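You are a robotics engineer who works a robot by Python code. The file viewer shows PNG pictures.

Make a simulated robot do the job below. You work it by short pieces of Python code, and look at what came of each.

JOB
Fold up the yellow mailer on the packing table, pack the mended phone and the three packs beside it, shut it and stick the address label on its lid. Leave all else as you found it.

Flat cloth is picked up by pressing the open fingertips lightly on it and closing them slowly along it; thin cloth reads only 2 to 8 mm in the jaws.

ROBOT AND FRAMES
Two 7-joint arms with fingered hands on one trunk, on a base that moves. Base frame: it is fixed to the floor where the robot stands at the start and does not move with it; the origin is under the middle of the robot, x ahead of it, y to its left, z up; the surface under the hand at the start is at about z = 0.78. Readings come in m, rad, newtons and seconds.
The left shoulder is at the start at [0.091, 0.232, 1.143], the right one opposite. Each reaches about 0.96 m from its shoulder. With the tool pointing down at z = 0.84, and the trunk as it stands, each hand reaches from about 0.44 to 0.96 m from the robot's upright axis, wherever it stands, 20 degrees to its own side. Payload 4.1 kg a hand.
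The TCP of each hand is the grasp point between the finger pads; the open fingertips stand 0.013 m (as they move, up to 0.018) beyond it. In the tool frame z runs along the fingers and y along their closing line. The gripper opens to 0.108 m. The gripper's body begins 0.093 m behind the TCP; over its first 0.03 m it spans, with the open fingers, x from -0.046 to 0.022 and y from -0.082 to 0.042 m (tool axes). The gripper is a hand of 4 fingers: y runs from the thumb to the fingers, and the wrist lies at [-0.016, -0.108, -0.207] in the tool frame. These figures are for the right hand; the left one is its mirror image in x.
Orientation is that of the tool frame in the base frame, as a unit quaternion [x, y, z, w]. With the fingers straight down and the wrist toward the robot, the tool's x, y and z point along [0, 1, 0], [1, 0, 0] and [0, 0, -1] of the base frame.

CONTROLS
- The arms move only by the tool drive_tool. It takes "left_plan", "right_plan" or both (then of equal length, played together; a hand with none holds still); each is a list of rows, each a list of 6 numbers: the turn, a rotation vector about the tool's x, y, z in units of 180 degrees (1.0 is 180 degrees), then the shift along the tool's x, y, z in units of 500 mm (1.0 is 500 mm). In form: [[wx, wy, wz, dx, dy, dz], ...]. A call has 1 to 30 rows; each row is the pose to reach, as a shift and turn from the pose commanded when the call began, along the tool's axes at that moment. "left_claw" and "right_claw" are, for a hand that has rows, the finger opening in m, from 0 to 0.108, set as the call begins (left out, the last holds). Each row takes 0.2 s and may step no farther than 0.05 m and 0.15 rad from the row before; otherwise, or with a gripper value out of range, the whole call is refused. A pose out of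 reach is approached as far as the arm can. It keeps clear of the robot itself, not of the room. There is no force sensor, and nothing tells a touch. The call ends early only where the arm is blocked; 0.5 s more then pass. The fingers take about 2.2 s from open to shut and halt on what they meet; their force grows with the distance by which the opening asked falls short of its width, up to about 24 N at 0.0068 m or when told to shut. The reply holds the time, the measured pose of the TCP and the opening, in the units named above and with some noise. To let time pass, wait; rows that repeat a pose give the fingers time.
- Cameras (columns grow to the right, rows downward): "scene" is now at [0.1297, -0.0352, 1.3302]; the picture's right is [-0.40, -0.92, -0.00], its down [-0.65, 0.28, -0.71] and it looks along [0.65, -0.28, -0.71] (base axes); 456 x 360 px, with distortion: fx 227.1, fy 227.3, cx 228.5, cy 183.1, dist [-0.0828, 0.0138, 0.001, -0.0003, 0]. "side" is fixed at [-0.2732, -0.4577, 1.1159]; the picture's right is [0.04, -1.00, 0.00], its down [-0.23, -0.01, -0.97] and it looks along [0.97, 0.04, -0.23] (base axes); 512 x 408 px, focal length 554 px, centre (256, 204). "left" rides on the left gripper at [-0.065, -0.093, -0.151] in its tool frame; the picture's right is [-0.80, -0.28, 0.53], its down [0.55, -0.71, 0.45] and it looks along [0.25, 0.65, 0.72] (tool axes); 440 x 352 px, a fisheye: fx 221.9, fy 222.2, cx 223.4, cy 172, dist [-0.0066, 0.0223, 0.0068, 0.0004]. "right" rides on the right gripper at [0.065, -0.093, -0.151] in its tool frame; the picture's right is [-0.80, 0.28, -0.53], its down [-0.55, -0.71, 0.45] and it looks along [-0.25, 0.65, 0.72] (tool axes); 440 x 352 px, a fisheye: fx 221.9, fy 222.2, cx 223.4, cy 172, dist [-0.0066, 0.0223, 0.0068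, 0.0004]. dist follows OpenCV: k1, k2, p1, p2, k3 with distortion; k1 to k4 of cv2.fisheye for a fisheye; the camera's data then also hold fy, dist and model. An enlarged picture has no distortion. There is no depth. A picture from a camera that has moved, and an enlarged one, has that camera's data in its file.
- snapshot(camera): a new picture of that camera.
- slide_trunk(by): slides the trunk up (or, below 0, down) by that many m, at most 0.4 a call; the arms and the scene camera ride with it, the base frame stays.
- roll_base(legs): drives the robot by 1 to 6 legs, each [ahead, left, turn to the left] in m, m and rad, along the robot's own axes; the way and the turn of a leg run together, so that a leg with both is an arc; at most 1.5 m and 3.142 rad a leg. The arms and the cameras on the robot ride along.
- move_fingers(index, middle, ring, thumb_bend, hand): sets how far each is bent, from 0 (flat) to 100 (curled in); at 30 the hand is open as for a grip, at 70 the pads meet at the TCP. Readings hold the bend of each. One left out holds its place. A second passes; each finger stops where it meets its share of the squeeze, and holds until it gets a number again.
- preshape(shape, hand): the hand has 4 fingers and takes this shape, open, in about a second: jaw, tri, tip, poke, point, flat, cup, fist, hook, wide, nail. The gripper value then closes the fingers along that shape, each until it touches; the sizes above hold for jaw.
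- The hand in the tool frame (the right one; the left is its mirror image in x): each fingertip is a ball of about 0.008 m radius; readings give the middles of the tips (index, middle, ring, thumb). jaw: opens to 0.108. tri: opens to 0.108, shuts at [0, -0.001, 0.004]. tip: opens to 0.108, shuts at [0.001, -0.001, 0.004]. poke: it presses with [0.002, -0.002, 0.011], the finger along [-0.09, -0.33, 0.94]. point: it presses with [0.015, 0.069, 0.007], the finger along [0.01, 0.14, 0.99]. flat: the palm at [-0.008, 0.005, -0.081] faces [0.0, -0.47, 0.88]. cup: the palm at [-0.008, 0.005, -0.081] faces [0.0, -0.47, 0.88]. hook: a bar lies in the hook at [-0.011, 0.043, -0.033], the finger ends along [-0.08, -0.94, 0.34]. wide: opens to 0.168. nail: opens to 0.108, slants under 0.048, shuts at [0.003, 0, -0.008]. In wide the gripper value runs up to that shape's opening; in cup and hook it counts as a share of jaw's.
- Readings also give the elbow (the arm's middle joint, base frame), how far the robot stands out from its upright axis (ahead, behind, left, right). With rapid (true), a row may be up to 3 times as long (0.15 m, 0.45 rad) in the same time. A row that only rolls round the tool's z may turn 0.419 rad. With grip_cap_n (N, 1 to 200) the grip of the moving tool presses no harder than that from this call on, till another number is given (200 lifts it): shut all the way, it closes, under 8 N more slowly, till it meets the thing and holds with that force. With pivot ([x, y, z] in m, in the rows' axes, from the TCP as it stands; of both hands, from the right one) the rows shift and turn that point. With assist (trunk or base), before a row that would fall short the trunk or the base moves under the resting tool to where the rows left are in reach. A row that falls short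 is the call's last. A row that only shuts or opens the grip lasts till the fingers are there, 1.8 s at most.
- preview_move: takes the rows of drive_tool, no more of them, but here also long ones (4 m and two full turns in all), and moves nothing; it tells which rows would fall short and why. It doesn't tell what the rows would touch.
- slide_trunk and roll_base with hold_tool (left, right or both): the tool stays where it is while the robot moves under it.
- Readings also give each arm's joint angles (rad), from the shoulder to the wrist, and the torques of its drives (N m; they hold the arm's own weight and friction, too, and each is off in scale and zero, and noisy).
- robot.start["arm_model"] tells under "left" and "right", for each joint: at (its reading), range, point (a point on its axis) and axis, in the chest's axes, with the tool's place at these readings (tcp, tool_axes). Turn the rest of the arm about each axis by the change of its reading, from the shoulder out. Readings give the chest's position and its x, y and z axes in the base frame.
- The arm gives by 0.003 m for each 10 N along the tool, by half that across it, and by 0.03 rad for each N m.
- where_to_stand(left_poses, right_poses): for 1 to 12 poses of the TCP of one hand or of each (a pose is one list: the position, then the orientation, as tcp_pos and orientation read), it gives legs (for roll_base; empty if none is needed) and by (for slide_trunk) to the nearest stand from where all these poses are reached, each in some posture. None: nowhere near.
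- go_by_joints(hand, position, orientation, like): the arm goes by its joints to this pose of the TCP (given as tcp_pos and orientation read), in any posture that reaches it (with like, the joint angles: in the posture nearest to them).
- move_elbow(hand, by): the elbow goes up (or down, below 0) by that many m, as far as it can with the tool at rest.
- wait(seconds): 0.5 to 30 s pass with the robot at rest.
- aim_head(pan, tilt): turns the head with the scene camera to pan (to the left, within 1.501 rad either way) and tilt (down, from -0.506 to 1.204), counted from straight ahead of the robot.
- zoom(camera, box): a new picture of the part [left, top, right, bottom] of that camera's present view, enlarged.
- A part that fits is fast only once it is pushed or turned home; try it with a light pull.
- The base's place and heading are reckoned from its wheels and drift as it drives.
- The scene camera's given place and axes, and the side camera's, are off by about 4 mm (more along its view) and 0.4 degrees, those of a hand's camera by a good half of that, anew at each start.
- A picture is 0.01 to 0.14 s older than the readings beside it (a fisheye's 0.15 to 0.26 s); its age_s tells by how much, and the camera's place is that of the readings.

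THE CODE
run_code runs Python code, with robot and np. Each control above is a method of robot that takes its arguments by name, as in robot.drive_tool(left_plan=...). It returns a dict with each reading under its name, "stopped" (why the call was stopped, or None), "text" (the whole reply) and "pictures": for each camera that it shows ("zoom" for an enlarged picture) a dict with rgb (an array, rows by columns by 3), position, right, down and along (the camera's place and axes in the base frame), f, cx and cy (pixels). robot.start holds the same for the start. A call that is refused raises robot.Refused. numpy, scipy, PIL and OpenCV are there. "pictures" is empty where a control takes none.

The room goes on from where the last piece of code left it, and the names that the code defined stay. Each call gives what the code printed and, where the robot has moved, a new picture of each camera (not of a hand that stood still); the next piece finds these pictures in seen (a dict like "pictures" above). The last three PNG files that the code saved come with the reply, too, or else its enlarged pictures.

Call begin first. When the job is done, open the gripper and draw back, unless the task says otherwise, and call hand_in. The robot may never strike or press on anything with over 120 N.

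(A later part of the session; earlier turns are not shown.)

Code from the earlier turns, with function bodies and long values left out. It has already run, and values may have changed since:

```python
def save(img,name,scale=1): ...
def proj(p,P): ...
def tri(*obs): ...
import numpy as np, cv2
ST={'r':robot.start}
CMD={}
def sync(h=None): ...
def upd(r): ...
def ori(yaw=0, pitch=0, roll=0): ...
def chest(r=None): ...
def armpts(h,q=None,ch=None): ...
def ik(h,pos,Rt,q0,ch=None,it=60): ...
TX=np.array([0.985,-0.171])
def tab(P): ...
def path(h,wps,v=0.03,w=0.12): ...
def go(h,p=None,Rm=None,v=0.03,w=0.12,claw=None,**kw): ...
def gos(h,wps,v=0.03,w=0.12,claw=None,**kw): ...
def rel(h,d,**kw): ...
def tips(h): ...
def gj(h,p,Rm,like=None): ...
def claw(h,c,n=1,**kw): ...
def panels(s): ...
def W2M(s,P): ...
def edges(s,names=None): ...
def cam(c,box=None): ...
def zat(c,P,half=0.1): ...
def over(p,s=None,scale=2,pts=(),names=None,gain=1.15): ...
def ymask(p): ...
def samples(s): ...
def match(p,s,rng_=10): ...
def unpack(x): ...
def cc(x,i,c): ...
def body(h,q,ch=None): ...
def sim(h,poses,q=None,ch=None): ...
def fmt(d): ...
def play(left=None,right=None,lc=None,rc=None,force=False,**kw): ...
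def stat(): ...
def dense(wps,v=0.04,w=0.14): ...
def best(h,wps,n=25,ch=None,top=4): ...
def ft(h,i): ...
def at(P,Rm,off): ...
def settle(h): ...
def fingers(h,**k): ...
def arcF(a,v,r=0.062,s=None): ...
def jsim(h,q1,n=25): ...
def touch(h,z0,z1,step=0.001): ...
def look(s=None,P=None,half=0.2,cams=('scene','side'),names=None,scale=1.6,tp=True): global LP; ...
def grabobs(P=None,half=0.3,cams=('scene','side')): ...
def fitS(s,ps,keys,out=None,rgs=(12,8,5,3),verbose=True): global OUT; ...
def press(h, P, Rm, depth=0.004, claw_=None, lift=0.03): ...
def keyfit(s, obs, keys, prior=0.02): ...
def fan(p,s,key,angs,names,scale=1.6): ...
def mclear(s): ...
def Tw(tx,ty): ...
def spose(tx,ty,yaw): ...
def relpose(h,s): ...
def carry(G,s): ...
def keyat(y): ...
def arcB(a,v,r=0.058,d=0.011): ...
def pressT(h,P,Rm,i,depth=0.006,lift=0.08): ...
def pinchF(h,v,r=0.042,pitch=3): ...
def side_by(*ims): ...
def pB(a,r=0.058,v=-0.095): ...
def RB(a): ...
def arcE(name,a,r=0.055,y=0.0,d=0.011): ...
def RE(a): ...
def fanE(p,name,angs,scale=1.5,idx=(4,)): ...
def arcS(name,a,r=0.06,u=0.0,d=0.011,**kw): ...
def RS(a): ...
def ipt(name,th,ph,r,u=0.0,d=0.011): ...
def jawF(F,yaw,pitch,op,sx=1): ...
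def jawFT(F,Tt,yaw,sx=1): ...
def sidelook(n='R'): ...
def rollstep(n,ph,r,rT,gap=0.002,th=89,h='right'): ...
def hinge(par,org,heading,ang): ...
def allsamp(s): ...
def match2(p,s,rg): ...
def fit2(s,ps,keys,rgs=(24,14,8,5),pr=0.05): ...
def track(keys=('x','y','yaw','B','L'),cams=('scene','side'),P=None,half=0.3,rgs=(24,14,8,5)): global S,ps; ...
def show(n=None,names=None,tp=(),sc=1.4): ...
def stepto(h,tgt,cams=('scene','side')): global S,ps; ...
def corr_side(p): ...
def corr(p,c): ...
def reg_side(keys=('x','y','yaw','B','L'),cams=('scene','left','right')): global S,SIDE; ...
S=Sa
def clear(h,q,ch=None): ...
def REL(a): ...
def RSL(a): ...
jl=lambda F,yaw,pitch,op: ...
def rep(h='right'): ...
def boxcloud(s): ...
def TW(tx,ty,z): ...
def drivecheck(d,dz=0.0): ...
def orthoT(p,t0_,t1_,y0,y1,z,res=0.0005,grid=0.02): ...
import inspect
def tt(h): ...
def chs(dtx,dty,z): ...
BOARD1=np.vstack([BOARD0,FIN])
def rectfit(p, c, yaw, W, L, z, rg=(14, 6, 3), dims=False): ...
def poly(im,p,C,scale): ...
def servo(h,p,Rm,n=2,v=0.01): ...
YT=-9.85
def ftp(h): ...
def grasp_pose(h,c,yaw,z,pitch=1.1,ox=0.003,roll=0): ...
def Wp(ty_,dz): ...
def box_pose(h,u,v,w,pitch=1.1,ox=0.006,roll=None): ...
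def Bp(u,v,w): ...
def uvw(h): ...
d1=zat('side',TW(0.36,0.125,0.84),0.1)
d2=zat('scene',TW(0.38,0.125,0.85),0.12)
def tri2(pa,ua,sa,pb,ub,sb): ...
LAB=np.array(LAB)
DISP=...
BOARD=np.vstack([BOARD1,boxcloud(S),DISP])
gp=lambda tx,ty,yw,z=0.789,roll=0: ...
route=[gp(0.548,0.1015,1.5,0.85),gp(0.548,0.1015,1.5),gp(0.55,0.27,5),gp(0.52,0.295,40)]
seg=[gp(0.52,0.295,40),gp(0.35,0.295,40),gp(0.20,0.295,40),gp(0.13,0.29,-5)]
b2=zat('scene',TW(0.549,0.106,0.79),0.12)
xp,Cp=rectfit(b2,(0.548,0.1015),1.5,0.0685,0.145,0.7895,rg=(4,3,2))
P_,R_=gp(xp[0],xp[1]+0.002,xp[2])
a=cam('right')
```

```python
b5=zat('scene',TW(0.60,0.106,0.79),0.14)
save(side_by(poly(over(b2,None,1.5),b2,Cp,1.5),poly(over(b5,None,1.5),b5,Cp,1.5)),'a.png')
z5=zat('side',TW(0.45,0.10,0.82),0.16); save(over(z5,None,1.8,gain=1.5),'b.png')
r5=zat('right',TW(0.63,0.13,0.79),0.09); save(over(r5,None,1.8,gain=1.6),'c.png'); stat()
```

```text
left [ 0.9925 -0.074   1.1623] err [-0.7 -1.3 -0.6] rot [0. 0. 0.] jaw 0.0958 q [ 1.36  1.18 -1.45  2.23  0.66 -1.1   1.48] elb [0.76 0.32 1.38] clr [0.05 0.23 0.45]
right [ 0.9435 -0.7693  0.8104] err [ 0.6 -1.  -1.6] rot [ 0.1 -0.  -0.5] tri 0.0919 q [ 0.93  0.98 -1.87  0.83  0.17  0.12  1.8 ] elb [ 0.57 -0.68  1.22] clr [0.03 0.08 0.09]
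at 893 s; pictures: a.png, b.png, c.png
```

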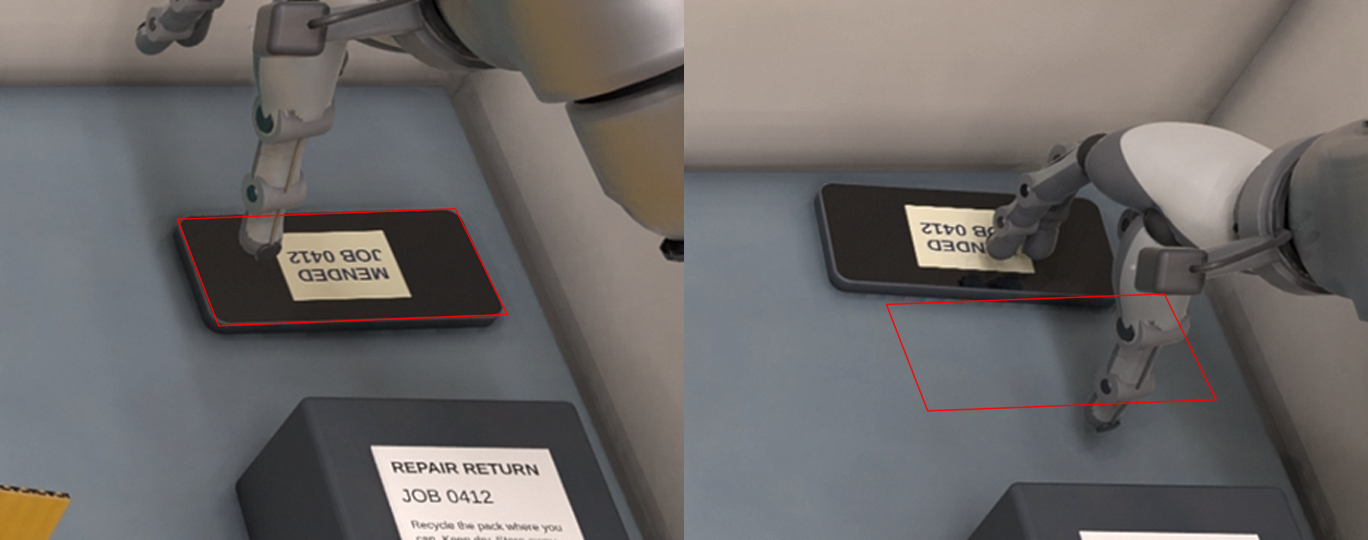

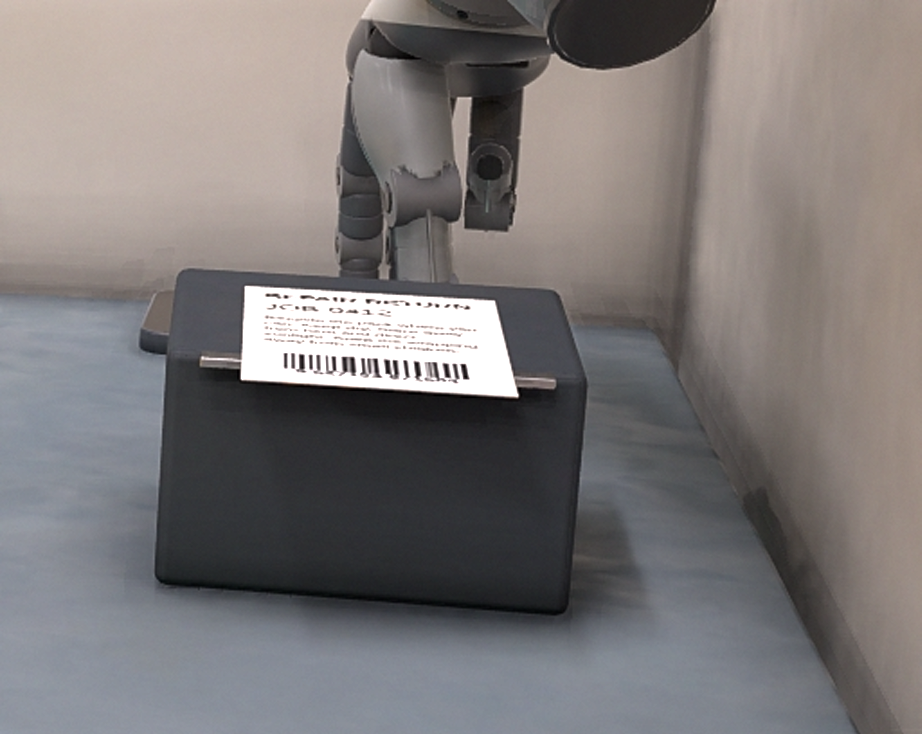

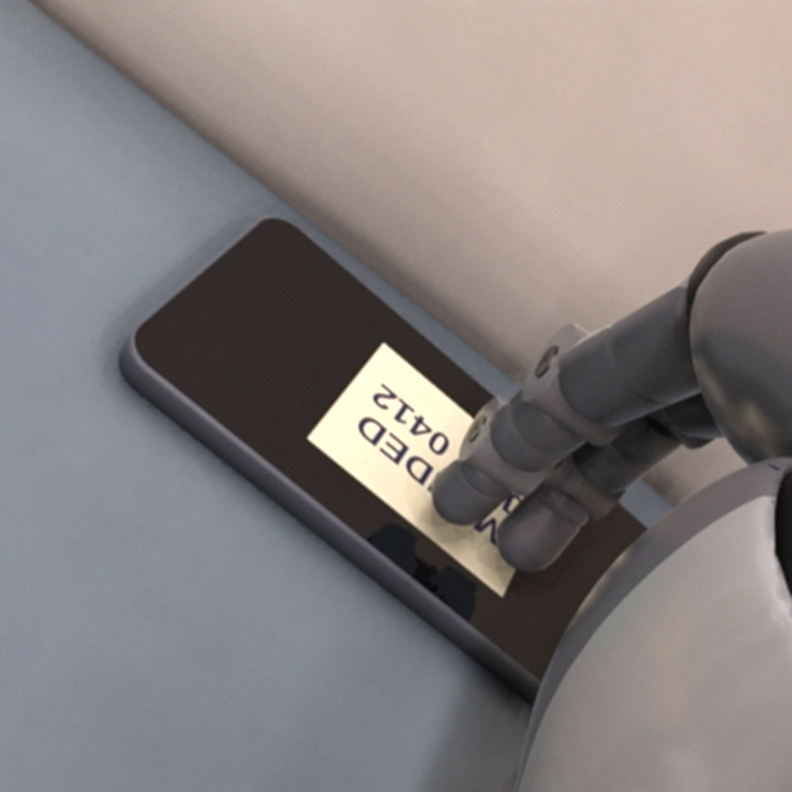

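```python
rel('left',[0,0,-0.0],v=0.01) if False else None
upd(robot.slide_trunk(by=0.10)); sync(); stat()
print(drivecheck(np.array([0.0,0.05])))
b5=zat('scene',TW(0.60,0.12,0.79),0.13); r5=cam('right')
xp,Cp=rectfit(r5,(0.625,0.125),-5,0.0685,0.145,0.7895,rg=(14,8,4,2))
E=np.array([TW(0.675,0.0,0.781),TW(0.675,0.4,0.781)])
save(side_by(poly(poly(over(b5,None,1.5),b5,Cp,1.5),b5,E,1.5),poly(poly(over(r5,None,1.53,gain=1.5),r5,Cp,1.53),r5,E,1.53)),'a.png')
```

```text
left [ 0.9922 -0.0755  1.2595] err [0. 0. 0.] rot [0. 0. 0.] jaw 0.0958 q [ 1.36  1.18 -1.45  2.23  0.66 -1.1   1.48] elb [0.76 0.32 1.48] clr [0.05 0.32 0.54]
right [ 0.9429 -0.7689  0.9096] err [0. 0. 0.] rot [0. 0. 0.] tri 0.0919 q [ 0.93  0.98 -1.88  0.84  0.16  0.12  1.82] elb [ 0.57 -0.67  1.32] clr [0.03 0.17 0.19]
[[0.003 0.323 0.545]
 [0.035 0.164 0.195]]
rect [ 0.6201  0.1195 -5.1291  0.0685  0.145 ] med mm 0.28
at 895 s; pictures: scene, right, left, side, a.png
```

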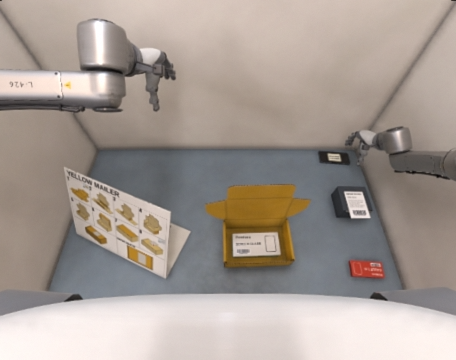

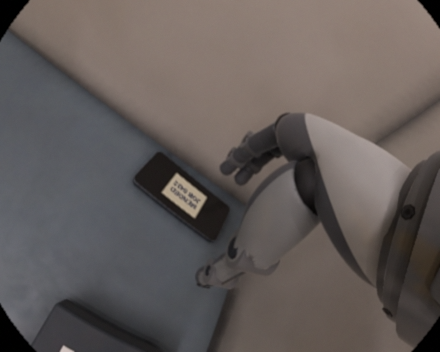

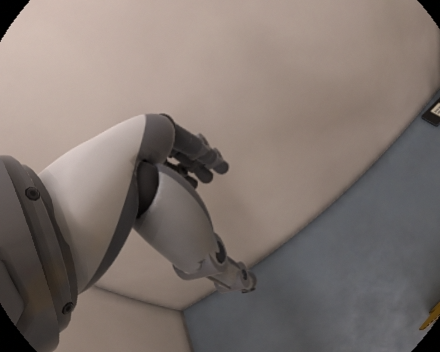

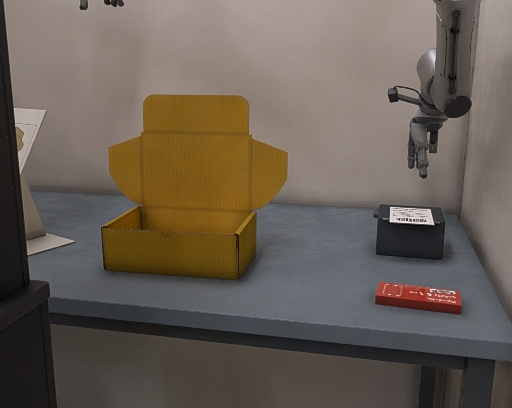

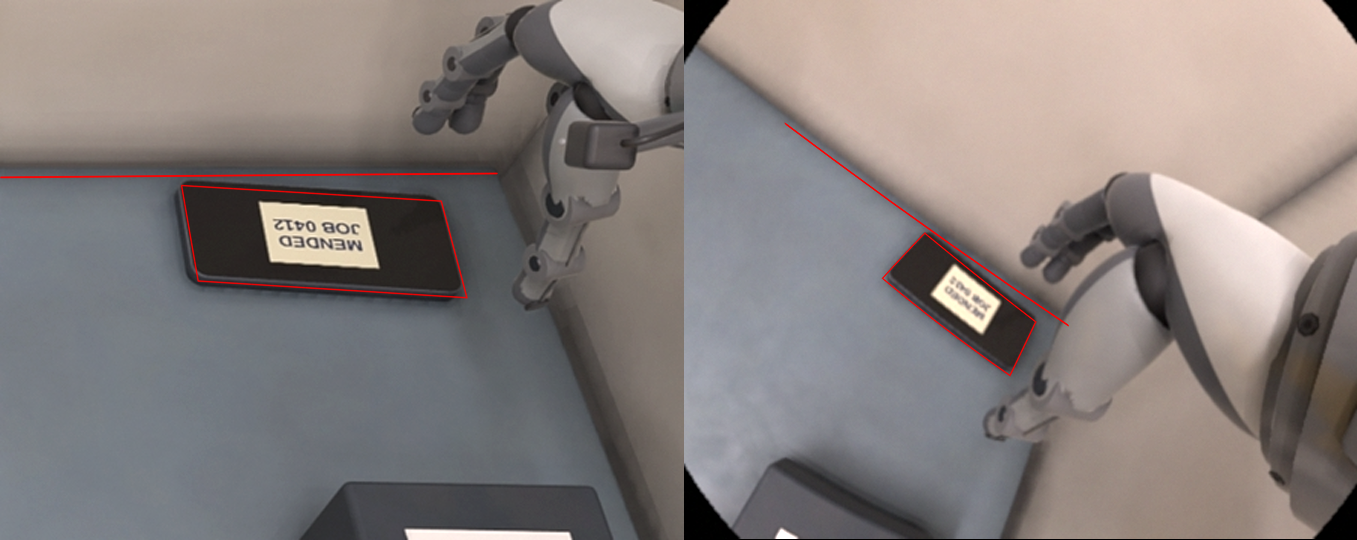

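```python
Pk=TW(0.70,-0.012,0.90)
k1=zat('scene',Pk,0.2); k2=zat('side',Pk,0.2); k3=cam('right')
def cl(p,s):
    im=over(p,None,s,gain=1.3)
    for tx_,col in ((0.69,(255,0,0)),(0.71,(0,255,0)),(0.73,(0,0,255))):
        for z_ in (0.80,0.86,0.92,0.98,1.04):
            u=(proj(p,TW(tx_,-0.012,z_))+.5)*s-.5; cv2.circle(im,(int(u[0]),int(u[1])),2,col,-1)
    return im
save(side_by(cl(k1,1.7),cl(k2,1.5)),'a.png'); save(cl(k3,2),'b.png')
```

```text
at 895 s; pictures: a.png, b.png
```

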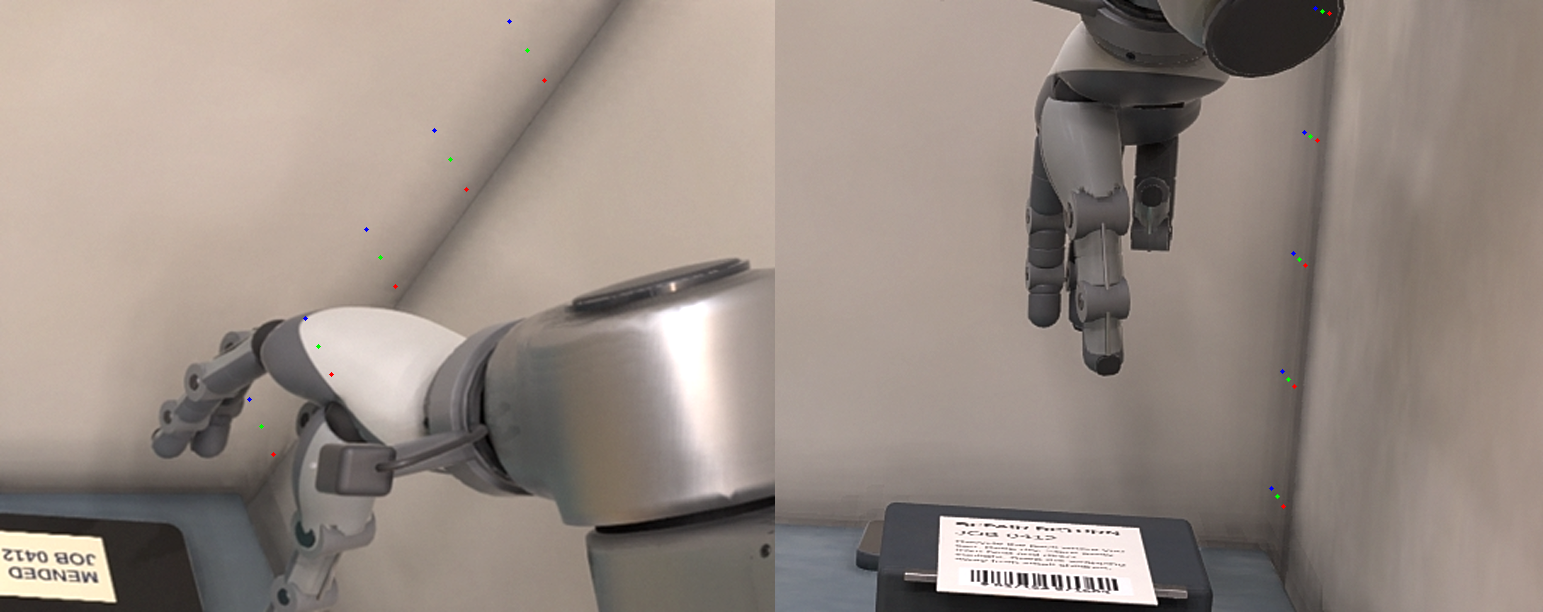

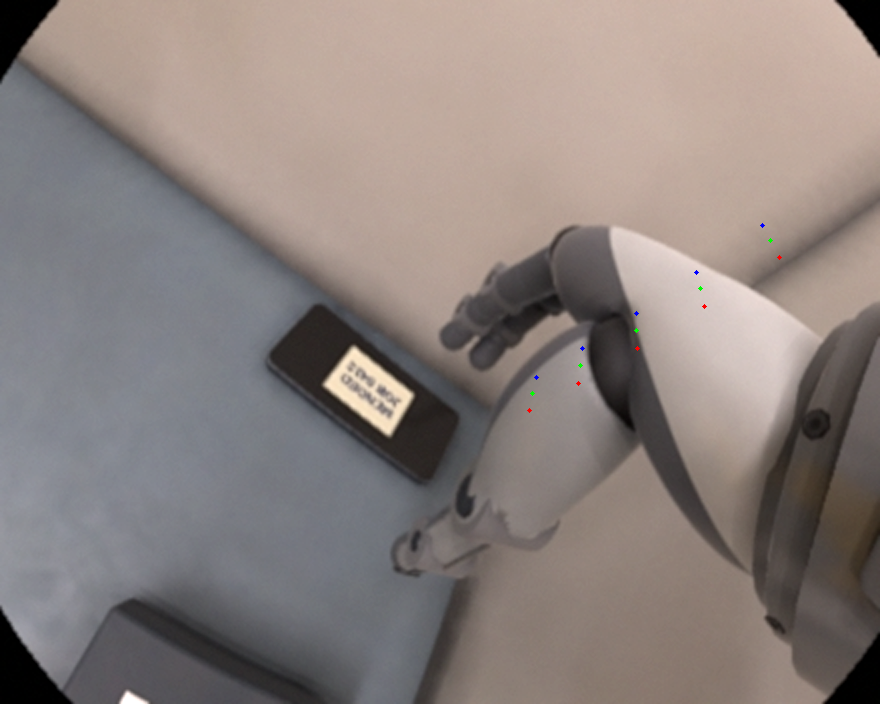

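```python
def clear(h,q,ch=None):
    P,r_=body(h,q,ch); t=tab(P)
    wall=min((t[:,1]+0.012-r_).min(),(0.684-t[:,0]-r_).min(),(1.28-t[:,1]-r_).min())
    board=(np.linalg.norm(P[:,None]-BOARD[None],axis=2)-r_[:,None]).min()
    dt=np.hypot(np.maximum(0,-t[:,0]),np.maximum(0,P[:,2]-0.781))-r_
    return wall,board,dt.min()
def fmt(d): return ' '.join('%s %.3f'%(k,d[k]) for k in ('err','lim','wall','board','table'))+' q6min %.2f'%np.abs(np.array(d['Q'])[:,5]).min()+' q '+str(np.round(d['q'],2))
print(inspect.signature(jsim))
c0,C0=chest(); print(c0)
offp=np.array([0.015,0.068,-0.001])
Rp=ori(-5+YT,2,-5)
xp=np.array([0.623,0.1205,-5,0.0705,0.148])
A0=TW(0.670,0.112,0.79); A1=TW(0.580,0.13,0.79)
wp=[at(A0+[-0.02,0,0.1],Rp,offp),at(A0,Rp,offp),at(A1,Rp,offp),gp(0.54,0.135,-5,0.83),gp(0.54,0.135,-5),gp(0.55,0.28,5),gp(0.52,0.295,40)]
for z in (1.30,1.25,1.20):
    print('--',z); r=best('right',wp,n=24,top=4,ch=chs(0,0,z))
```

```text
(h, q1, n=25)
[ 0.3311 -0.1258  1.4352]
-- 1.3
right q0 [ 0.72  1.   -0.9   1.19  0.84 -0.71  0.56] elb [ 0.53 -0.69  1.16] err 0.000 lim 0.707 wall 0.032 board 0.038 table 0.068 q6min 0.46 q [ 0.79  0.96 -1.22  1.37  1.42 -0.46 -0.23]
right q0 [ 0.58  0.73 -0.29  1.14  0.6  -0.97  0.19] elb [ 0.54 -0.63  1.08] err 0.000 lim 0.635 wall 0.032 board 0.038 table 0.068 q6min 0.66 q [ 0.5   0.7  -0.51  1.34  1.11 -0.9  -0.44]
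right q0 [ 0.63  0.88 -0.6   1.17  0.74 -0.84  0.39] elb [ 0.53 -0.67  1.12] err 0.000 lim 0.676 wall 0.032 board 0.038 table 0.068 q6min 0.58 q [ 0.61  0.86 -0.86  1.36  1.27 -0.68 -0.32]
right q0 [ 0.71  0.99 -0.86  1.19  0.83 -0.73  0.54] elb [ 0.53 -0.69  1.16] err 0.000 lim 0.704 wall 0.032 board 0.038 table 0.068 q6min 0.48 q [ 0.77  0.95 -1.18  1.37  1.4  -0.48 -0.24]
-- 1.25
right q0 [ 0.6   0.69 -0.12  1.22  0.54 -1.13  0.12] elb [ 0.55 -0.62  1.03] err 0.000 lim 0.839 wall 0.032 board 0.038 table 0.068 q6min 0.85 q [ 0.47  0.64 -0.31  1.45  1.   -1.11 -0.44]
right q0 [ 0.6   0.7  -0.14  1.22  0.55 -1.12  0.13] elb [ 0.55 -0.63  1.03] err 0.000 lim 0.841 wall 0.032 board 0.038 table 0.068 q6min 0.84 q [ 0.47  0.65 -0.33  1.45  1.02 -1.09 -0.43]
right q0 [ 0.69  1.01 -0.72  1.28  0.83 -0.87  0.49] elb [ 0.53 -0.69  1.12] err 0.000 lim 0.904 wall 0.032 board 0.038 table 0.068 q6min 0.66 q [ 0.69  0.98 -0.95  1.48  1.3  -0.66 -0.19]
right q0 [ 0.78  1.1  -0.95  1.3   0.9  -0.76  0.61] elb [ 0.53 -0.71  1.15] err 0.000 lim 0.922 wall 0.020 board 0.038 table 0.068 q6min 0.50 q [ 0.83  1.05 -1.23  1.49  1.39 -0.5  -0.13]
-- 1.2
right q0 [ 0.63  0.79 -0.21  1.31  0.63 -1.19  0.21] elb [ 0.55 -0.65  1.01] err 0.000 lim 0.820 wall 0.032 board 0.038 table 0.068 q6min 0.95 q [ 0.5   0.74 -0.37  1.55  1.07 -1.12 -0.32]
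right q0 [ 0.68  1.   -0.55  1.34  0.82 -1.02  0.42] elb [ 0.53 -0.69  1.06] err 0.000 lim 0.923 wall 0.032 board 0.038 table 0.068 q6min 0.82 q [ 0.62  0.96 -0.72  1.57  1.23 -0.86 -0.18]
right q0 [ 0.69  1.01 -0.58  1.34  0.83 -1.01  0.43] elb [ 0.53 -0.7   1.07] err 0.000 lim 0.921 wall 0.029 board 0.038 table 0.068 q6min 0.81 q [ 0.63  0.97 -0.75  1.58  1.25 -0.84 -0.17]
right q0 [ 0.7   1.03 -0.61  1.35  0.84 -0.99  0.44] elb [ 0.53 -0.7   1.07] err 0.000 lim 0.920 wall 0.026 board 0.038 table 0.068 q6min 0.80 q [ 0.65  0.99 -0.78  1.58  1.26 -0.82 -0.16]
at 895 s; pictures: none, as the robot has not moved
```

```python
Pt=TW(0.52,0.21,1.12); Rt=ori(-15,2,-3)
q1,e=ik('right',Pt,Rt,[0.6,0.6,-0.14,1.5,0.5,-1.2,0.13]); print(q1.round(2),e)
q0=np.array(ST['r']['right_joint angles'])
for s_ in np.linspace(0,1,9):
    q=q0+(q1-q0)*s_; A=armpts('right',q); print(round(s_,2),tab(A[-1]).round(3),A[-1][2].round(3),np.round(clear('right',q),3))
```

```text
[ 0.46  0.6  -0.1   1.72  0.41 -1.45  0.34] 1.0161305228167878e-05
0.0 [0.546 0.106] 0.915 [0.035 0.167 0.195]
0.12 [0.577 0.17 ] 0.917 [0.063 0.174 0.198]
0.25 [0.6   0.222] 0.933 [0.047 0.177 0.215]
0.38 [0.614 0.26 ] 0.96 [0.037 0.174 0.241]
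0.5 [0.618 0.281] 0.993 [0.033 0.176 0.274]
0.62 [0.611 0.285] 1.029 [0.038 0.176 0.31 ]
0.75 [0.593 0.273] 1.064 [0.051 0.185 0.344]
0.88 [0.563 0.247] 1.095 [0.076 0.198 0.327]
1.0 [0.52 0.21] 1.12 [0.113 0.213 0.31 ]
at 895 s; pictures: none, as the robot has not moved
```

```python
upd(robot.roll_base(legs=[[-0.12,0,0]])); sync()
Pt=TW(0.38,0.21,1.12); q1,e=ik('right',Pt,Rt,[0.5,0.6,-0.14,1.6,0.5,-1.3,0.2]); print(q1.round(2),e)
gj('right',Pt,Rt,like=q1); stat()
upd(robot.preshape(shape='point',hand='right')); sync('right'); ftp('right')
print(drivecheck(np.array([0.12,0.0]),-0.185))
upd(robot.roll_base(legs=[[0.12,0,0]])); sync()
upd(robot.slide_trunk(by=-0.185)); sync(); stat(); print(chest()[0])
reg_side(); track(('x','y','yaw'))
b5=zat('scene',TW(0.60,0.12,0.79),0.13); r5=cam('right')
xp,Cp=rectfit(b5,(0.623,0.1205),-5,0.0685,0.145,0.7895,rg=(6,4,2))
save(side_by(poly(poly(over(b5,None,1.5),b5,Cp,1.5),b5,E,1.5),poly(poly(over(r5,None,1.53,gain=1.5),r5,Cp,1.53),r5,E,1.53)),'a.png')
z=zat('side',tips('right')[0],0.1); save(over(z,None,1.5,list(tips('right'))),'b.png')
```

```text
[ 0.42  0.62 -0.09  1.78  0.42 -1.47  0.36] 0.00010943185595803491
left [ 0.8744 -0.052   1.2611] err [1.3 0.8 0.9] rot [0. 0. 0.] jaw 0.0958 q [ 1.36  1.18 -1.45  2.23  0.66 -1.1   1.47] elb [0.65 0.34 1.48] clr [0.05 0.3  0.54]
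right [ 0.7957 -0.6382  1.1221] err [ 0.5 -0.1  2.1] rot [ 0.1 -0.1 -0. ] tri 0.0919 q [ 0.42  0.63 -0.09  1.81  0.43 -1.48  0.38] elb [ 0.38 -0.59  1.16] clr [0.12 0.21 0.31]
0.0001 [[0.0158, 0.0702, -0.0009], [-0.0111, -0.0079, -0.059], [-0.0273, -0.0123, -0.0612], [0.0111, 0.0358, -0.0291]]
[[0.03  0.164 0.358]
 [0.121 0.099 0.12 ]]
left [ 0.9935 -0.0724  1.0781] err [0. 0. 0.] rot [0. 0. 0.] jaw 0.0958 q [ 1.36  1.18 -1.45  2.23  0.66 -1.1   1.47] elb [0.76 0.32 1.3 ] clr [0.05 0.17 0.36]
right [ 0.9155 -0.6577  0.937 ] err [0. 0. 0.] rot [0. 0. 0.] point 0.0001 q [ 0.42  0.63 -0.09  1.81  0.43 -1.48  0.38] elb [ 0.5  -0.61  0.98] clr [0.12 0.12 0.12]
[ 0.3315 -0.125   1.2514]
[161, 0, 0] med px 0.39 {'x': 0.6796, 'y': -0.2923, 'yaw': -8.7, 'B': 85.6, 'L': 1.0} tab [0.207 0.531]
[203] med px 0.78 {'x': 0.6792, 'y': -0.293, 'yaw': -8.7} tab [0.207 0.53 ]
side shift at box [ 0.0003  0.0007 -0.0458]
[152, 204] med px 0.60 {'x': 0.6795, 'y': -0.2923, 'yaw': -8.8} tab [0.207 0.531]
rect [ 0.6253  0.1206 -5.1427  0.0685  0.145 ] med mm 0.20
at 906 s; pictures: scene, right, left, side, a.png, b.png
```

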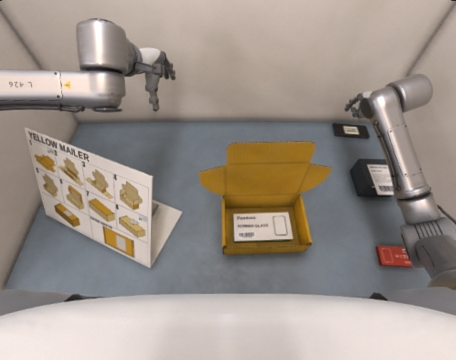

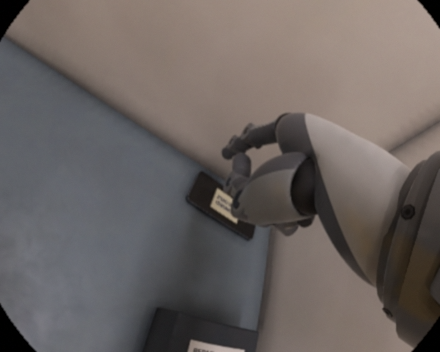

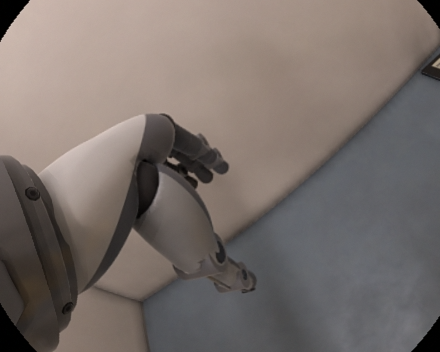

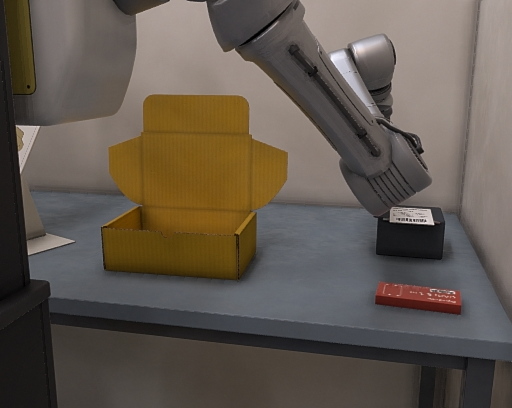

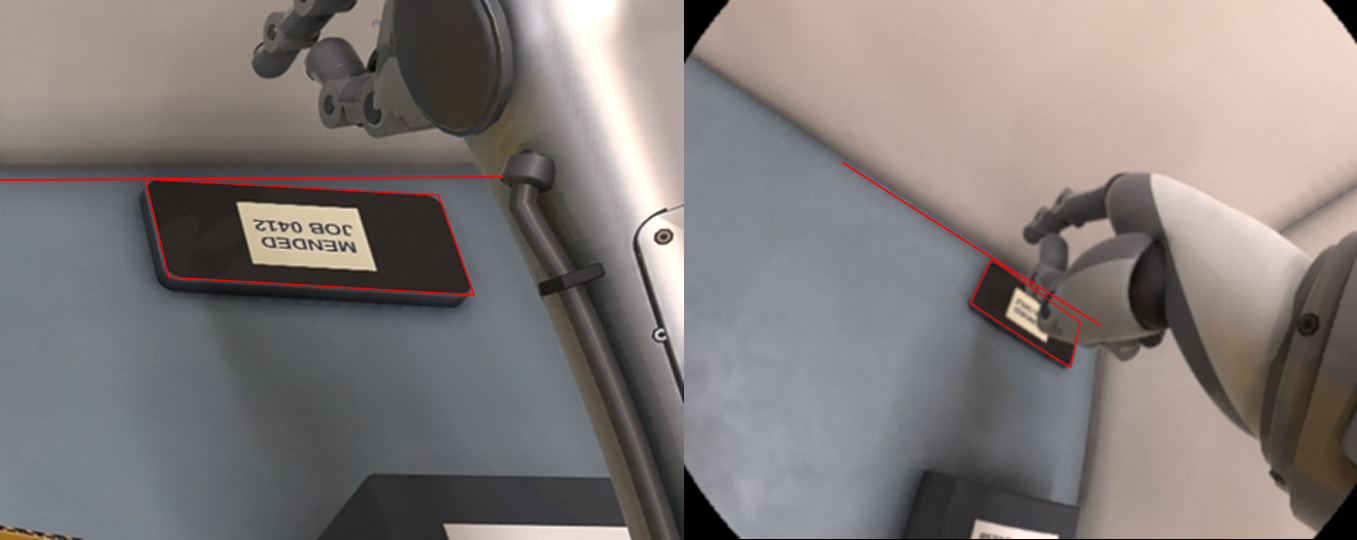

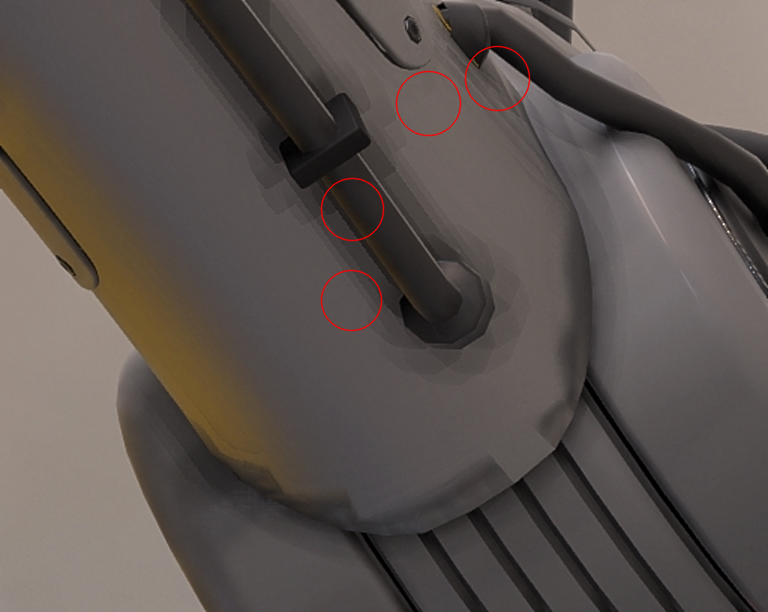

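```python
BOARD=np.vstack([BOARD1,boxcloud(S),DISP])
offp=ft('right',0); Rp=ori(-5+YT,3,-5)
A0=TW(0.669,0.111,0.79)
wp=[at(A0+np.r_[-0.04*TX,0.08],Rp,offp),at(A0+np.r_[-0.008*TX,0.03],Rp,offp)]
print(fmt(sim('right',path('right',wp+[at(A0,Rp,offp)]))))
gos('right',wp,v=0.015); stat()
dl=servo('right',*at(A0+[0,0,0.018],Rp,offp),v=0.005); tt('right')
r5=zat('right',A0,0.09); b5=zat('scene',A0,0.1)
save(side_by(poly(poly(over(b5,None,1.5,list(tips('right')[:1])),b5,Cp,1.5),b5,E,1.5),poly(poly(over(r5,None,1.23,list(tips('right')[:1]),gain=1.5),r5,Cp,1.23),r5,E,1.23)),'a.png')
```

```text
err 0.000 lim 0.615 wall 0.034 board 0.080 table 0.068 q6min 0.83 q [ 0.64  0.59 -0.18  0.88  0.53 -0.83  0.03]
left [ 0.994  -0.0715  1.0762] err [ 0.5  0.9 -1.9] rot [0. 0. 0.] jaw 0.0958 q [ 1.36  1.18 -1.45  2.23  0.66 -1.11  1.47] elb [0.76 0.32 1.3 ] clr [0.05 0.17 0.36]
right [ 0.988  -0.78    0.8173] err [1.6 1.  0.3] rot [0.2 0.  0.2] point 0.0001 q [ 0.59  0.62 -0.15  1.06  0.52 -0.94  0.08] elb [ 0.56 -0.6   1.02] clr [0.04 0.1  0.1 ]
right open 0.0001 [[0.669, 0.1121, 0.8072], [0.5901, 0.0977, 0.8652], [0.5849, 0.0823, 0.8726], [0.635, 0.1134, 0.8341]]
at 911 s; pictures: scene, right, side, a.png
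```

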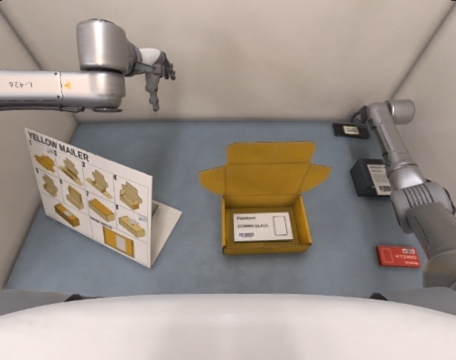

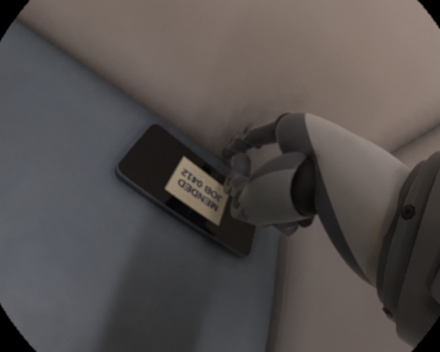

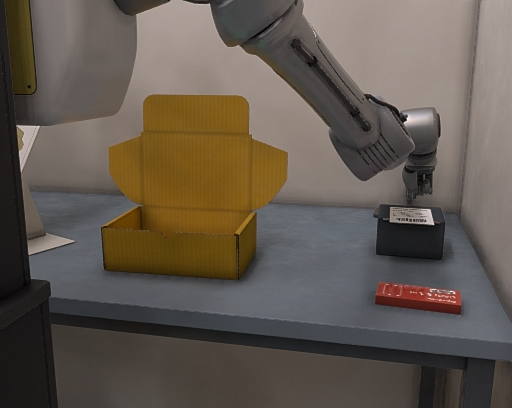

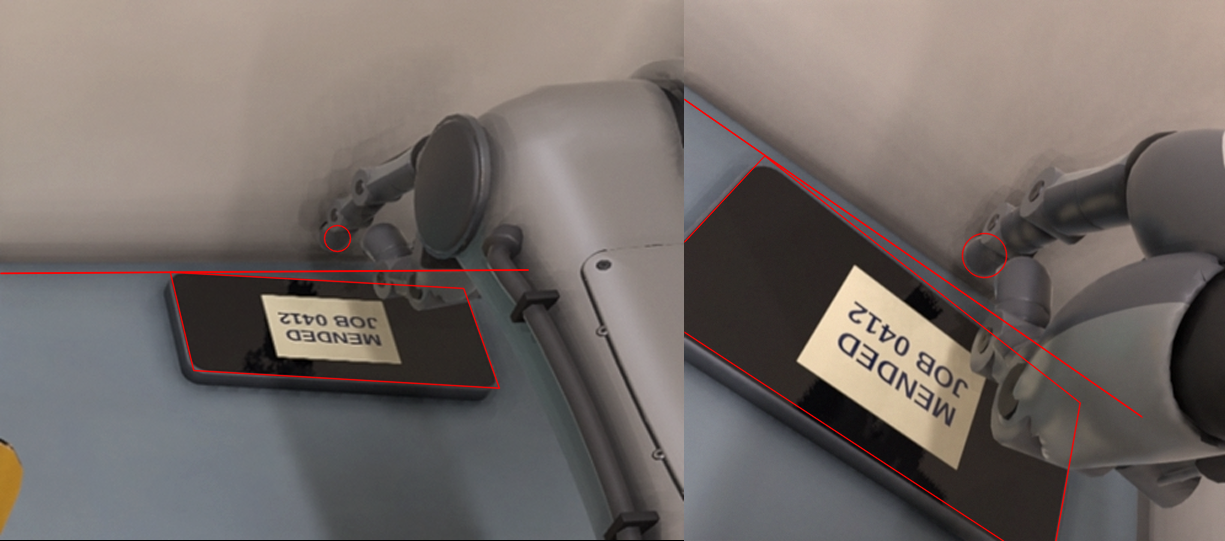

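```python
rel('right',np.r_[0.001*TX,0.7898-tips('right')[0,2]],v=0.003); tt('right'); stat()
mv=TW(0.58,0.128,0)-TW(0.670,0.112,0)
rel('right',mv*0.4,v=0.005); tt('right'); a1=cam('right')
rel('right',mv*0.6+[0,0,0.7898-tips('right')[0,2]],v=0.005); tt('right'); a2=cam('right')
save(side_by(over(a1,None,1.5,gain=1.5),over(a2,None,1.5,gain=1.5)),'a.png')
```

```text
right open 0.0001 [[0.671, 0.1123, 0.7899], [0.5921, 0.098, 0.8479], [0.5869, 0.0825, 0.8553], [0.637, 0.1137, 0.8168]]
left [ 0.9941 -0.0715  1.0761] err [ 0.6  0.9 -2. ] rot [0. 0. 0.] jaw 0.0958 q [ 1.36  1.18 -1.45  2.23  0.66 -1.11  1.47] elb [0.76 0.32 1.3 ] clr [0.05 0.17 0.36]
right [ 0.9968 -0.7816  0.7869] err [ 2.  -0.7 -0.9] rot [0.2 0.  0.2] point 0.0001 q [ 0.63  0.59 -0.18  0.92  0.52 -0.84  0.04] elb [ 0.58 -0.59  1.02] clr [0.03 0.08 0.07]
right open 0.1039 [[0.6344, 0.1185, 0.7904], [0.5558, 0.1044, 0.8493], [0.5506, 0.0889, 0.8567], [0.6007, 0.12, 0.8182]]
right open 0.1039 [[0.5806, 0.128, 0.7885], [0.5018, 0.1135, 0.8478], [0.4967, 0.098, 0.8552], [0.5467, 0.1292, 0.8167]]
at 918 s; pictures: scene, right, side, a.png
```

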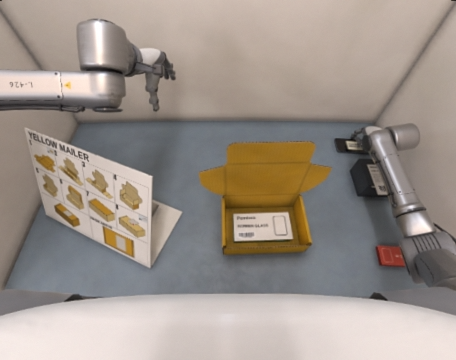

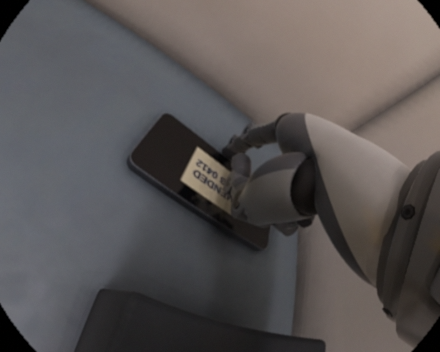

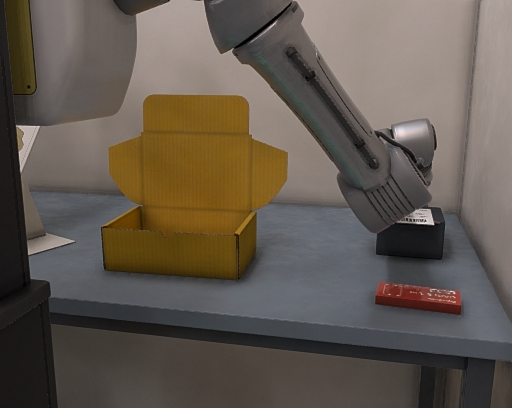

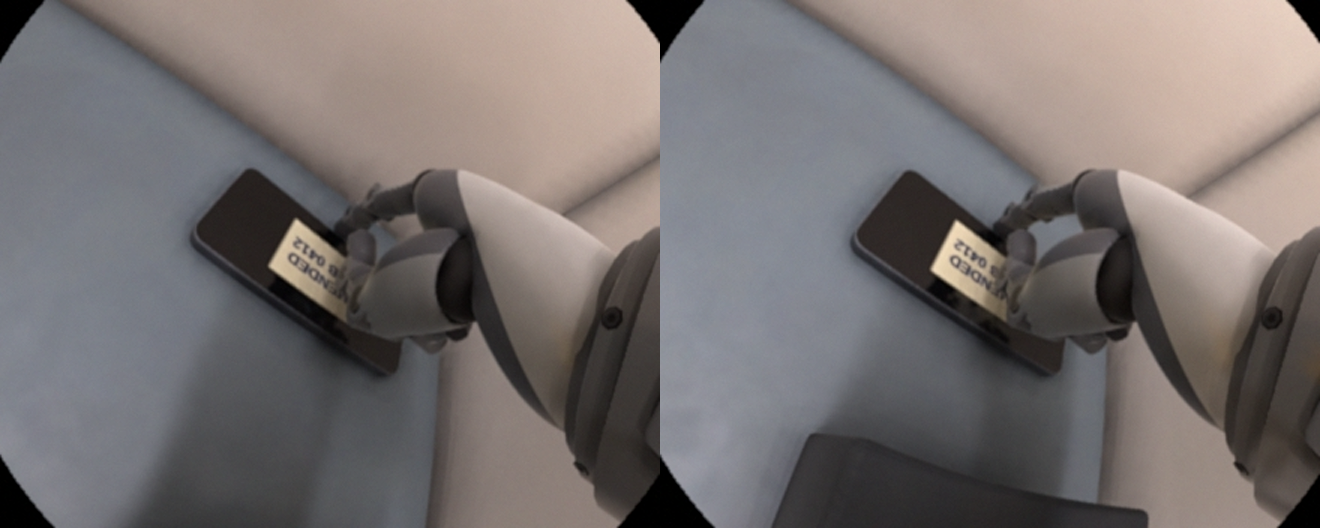

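```python
rel('right',np.r_[0.004*TX,0.03],v=0.008); rel('right',[0.01,0.0,0.05],v=0.015)
upd(robot.preshape(shape='tri',hand='right')); sync('right'); stat()
P_,R_=gp(0.537,0.137,-5); go('right',P_+[0,0,0.05],R_,v=0.015,claw=0.088)
a=cam('right'); xp,Cp=rectfit(a,(0.537,0.137),-5,0.0685,0.145,0.7895,rg=(8,4,2))
save(poly(over(a,None,2,list(tips('right')),gain=1.5),a,Cp,2),'a.png'); stat()
```

```text
left [ 0.994  -0.0716  1.0762] err [ 0.5  0.8 -1.9] rot [0. 0. 0.] jaw 0.0958 q [ 1.36  1.18 -1.45  2.23  0.66 -1.1   1.47] elb [0.76 0.32 1.3 ] clr [0.05 0.17 0.36]
right [ 0.9224 -0.7522  0.868 ] err [0. 0. 0.] rot [0. 0. 0.] tri 0.1006 q [ 0.39  0.67 -0.07  1.51  0.48 -1.18  0.2 ] elb [ 0.49 -0.62  0.99] clr [0.08 0.11 0.13]
rect [ 0.5419  0.132  -4.05    0.0685  0.145 ] med mm 0.40
left [ 0.994  -0.0715  1.0762] err [ 0.5  0.9 -1.9] rot [0. 0. 0.] jaw 0.0958 q [ 1.36  1.18 -1.45  2.23  0.66 -1.1   1.47] elb [0.76 0.32 1.3 ] clr [0.05 0.17 0.36]
right [ 0.9383 -0.7326  0.8415] err [ 0.2  1.4 -1.3] rot [-0.3  0.2 -0.3] tri 0.0883 q [ 0.43  0.63 -0.08  1.42  0.52 -1.16  0.21] elb [ 0.5  -0.61  0.98] clr [0.09 0.1  0.12]
at 922 s; pictures: scene, right, side, a.png
```

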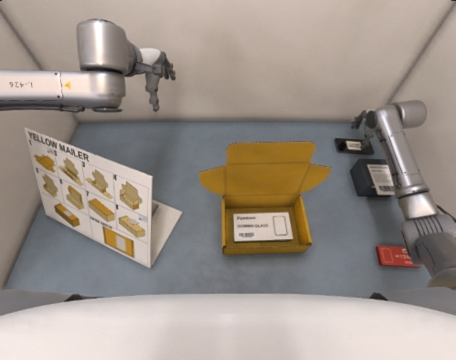

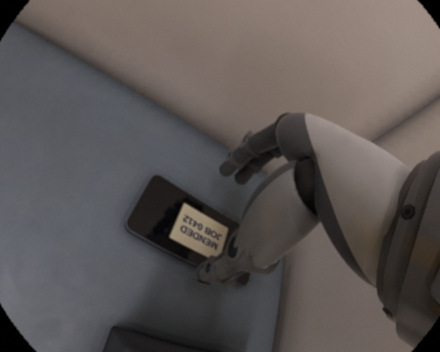

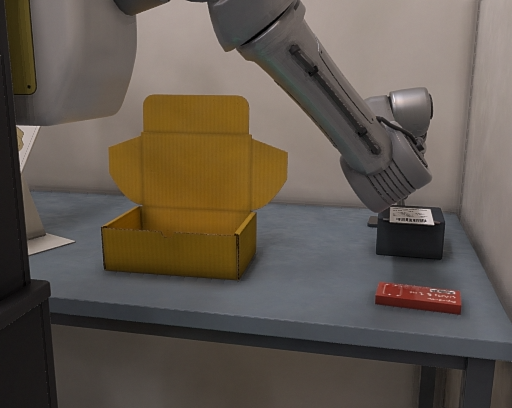

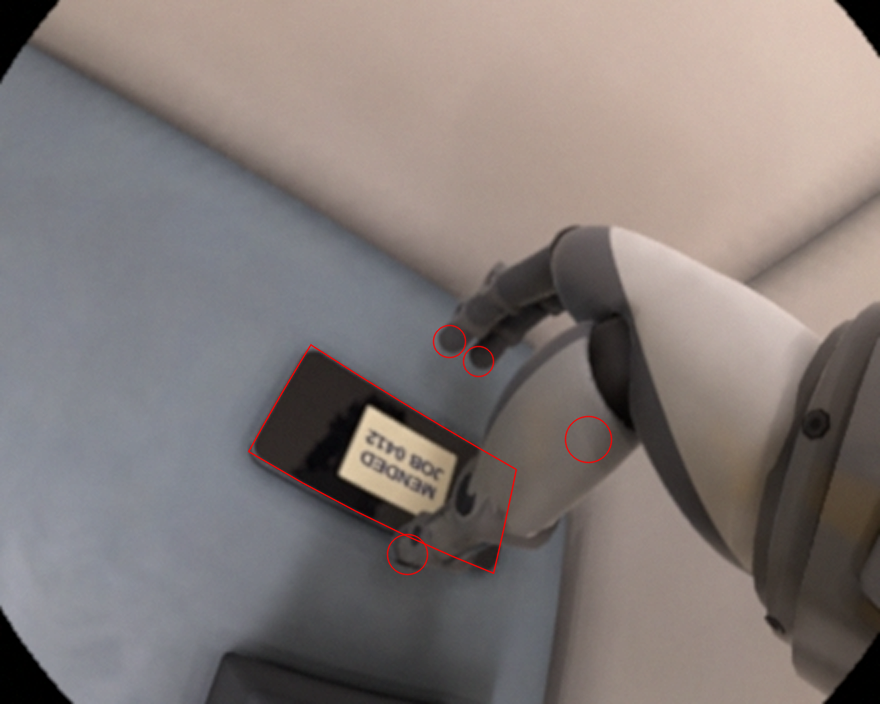

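```python
P_,R_=gp(0.5412,0.132,-4.0)
dl=servo('right',P_+[0,0,0.016],R_)
for i in range(3):
    e=0.7882-tips('right')[[0,1,3],2].mean()
    if abs(e)<0.0008: break
    rel('right',[0,0,e],v=0.005); tt('right')
claw('right',0.05,4,grip_cap_n=10); claw('right',0.05,2); tt('right'); ftp('right'); Pc0=CMD['right'][0].copy(); dl=Pc0-P_
rel('right',[0,0,0.004],v=0.002); tt('right'); ftp('right'); a1=cam('right')
P2,R2=gp(0.55,0.29,0)
gos('right',[(P2+dl+[0,0,0.004],R2)],v=0.012,w=0.05); tt('right'); ftp('right'); a2=cam('right'); stat()
z=zat('side',TW(0.55,0.29,0.79),0.09)
save(side_by(over(a1,None,1.5,gain=1.5),over(a2,None,1.5,gain=1.5)),'a.png'); save(over(z,None,1.8,gain=1.6),'b.png')
```

```text
right open 0.0881 [[0.594, 0.1394, 0.7893], [0.5917, 0.1217, 0.7904], [0.5297, 0.1078, 0.852], [0.4891, 0.1324, 0.7885]]
right open 0.088 [[0.594, 0.1396, 0.7891], [0.5917, 0.1219, 0.7903], [0.5297, 0.108, 0.8519], [0.489, 0.1326, 0.7885]]
right open 0.0879 [[0.594, 0.1399, 0.7889], [0.5915, 0.1214, 0.7893], [0.5298, 0.1086, 0.8518], [0.4889, 0.1328, 0.7899]]
right open 0.065 [[0.578, 0.1425, 0.7899], [0.5761, 0.1225, 0.7895], [0.5318, 0.1088, 0.8636], [0.4949, 0.133, 0.79]]
0.065 [[0.0105, 0.0367, 0.0037], [-0.0096, 0.0363, 0.0042], [-0.027, -0.0058, -0.0704], [-0.005, -0.0455, 0.0024]]
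right open 0.0664 [[0.5785, 0.1419, 0.7905], [0.5766, 0.1219, 0.7901], [0.5326, 0.1079, 0.8643], [0.4952, 0.133, 0.7905]]
0.0664 [[0.0105, 0.0367, 0.0037], [-0.0096, 0.0363, 0.0042], [-0.0272, -0.0053, -0.0706], [-0.0045, -0.0457, 0.0023]]
right open 0.0658 [[0.5893, 0.3021, 0.7901], [0.5888, 0.282, 0.7896], [0.5461, 0.2646, 0.8638], [0.5068, 0.2875, 0.7904]]
0.0658 [[0.0105, 0.0367, 0.0037], [-0.0096, 0.0363, 0.0042], [-0.0272, -0.0053, -0.0706], [-0.0045, -0.0457, 0.0023]]
left [ 0.9939 -0.0705  1.0781] err [0.4 1.9 0. ] rot [-0.2  0.  -0. ] jaw 0.0958 q [ 1.36  1.18 -1.45  2.23  0.66 -1.1   1.47] elb [0.77 0.32 1.3 ] clr [0.05 0.17 0.36]
right [ 0.9794 -0.587   0.7933] err [ 4.2  0.  -1.6] rot [ 0.   0.4 -0.3] tri 0.0658 q [ 0.44  0.42 -0.22  1.44  0.31 -1.14  0.31] elb [ 0.53 -0.54  0.95] clr [0.08 0.03 0.08]
at 933 s; pictures: scene, right, side, a.png, b.png
```

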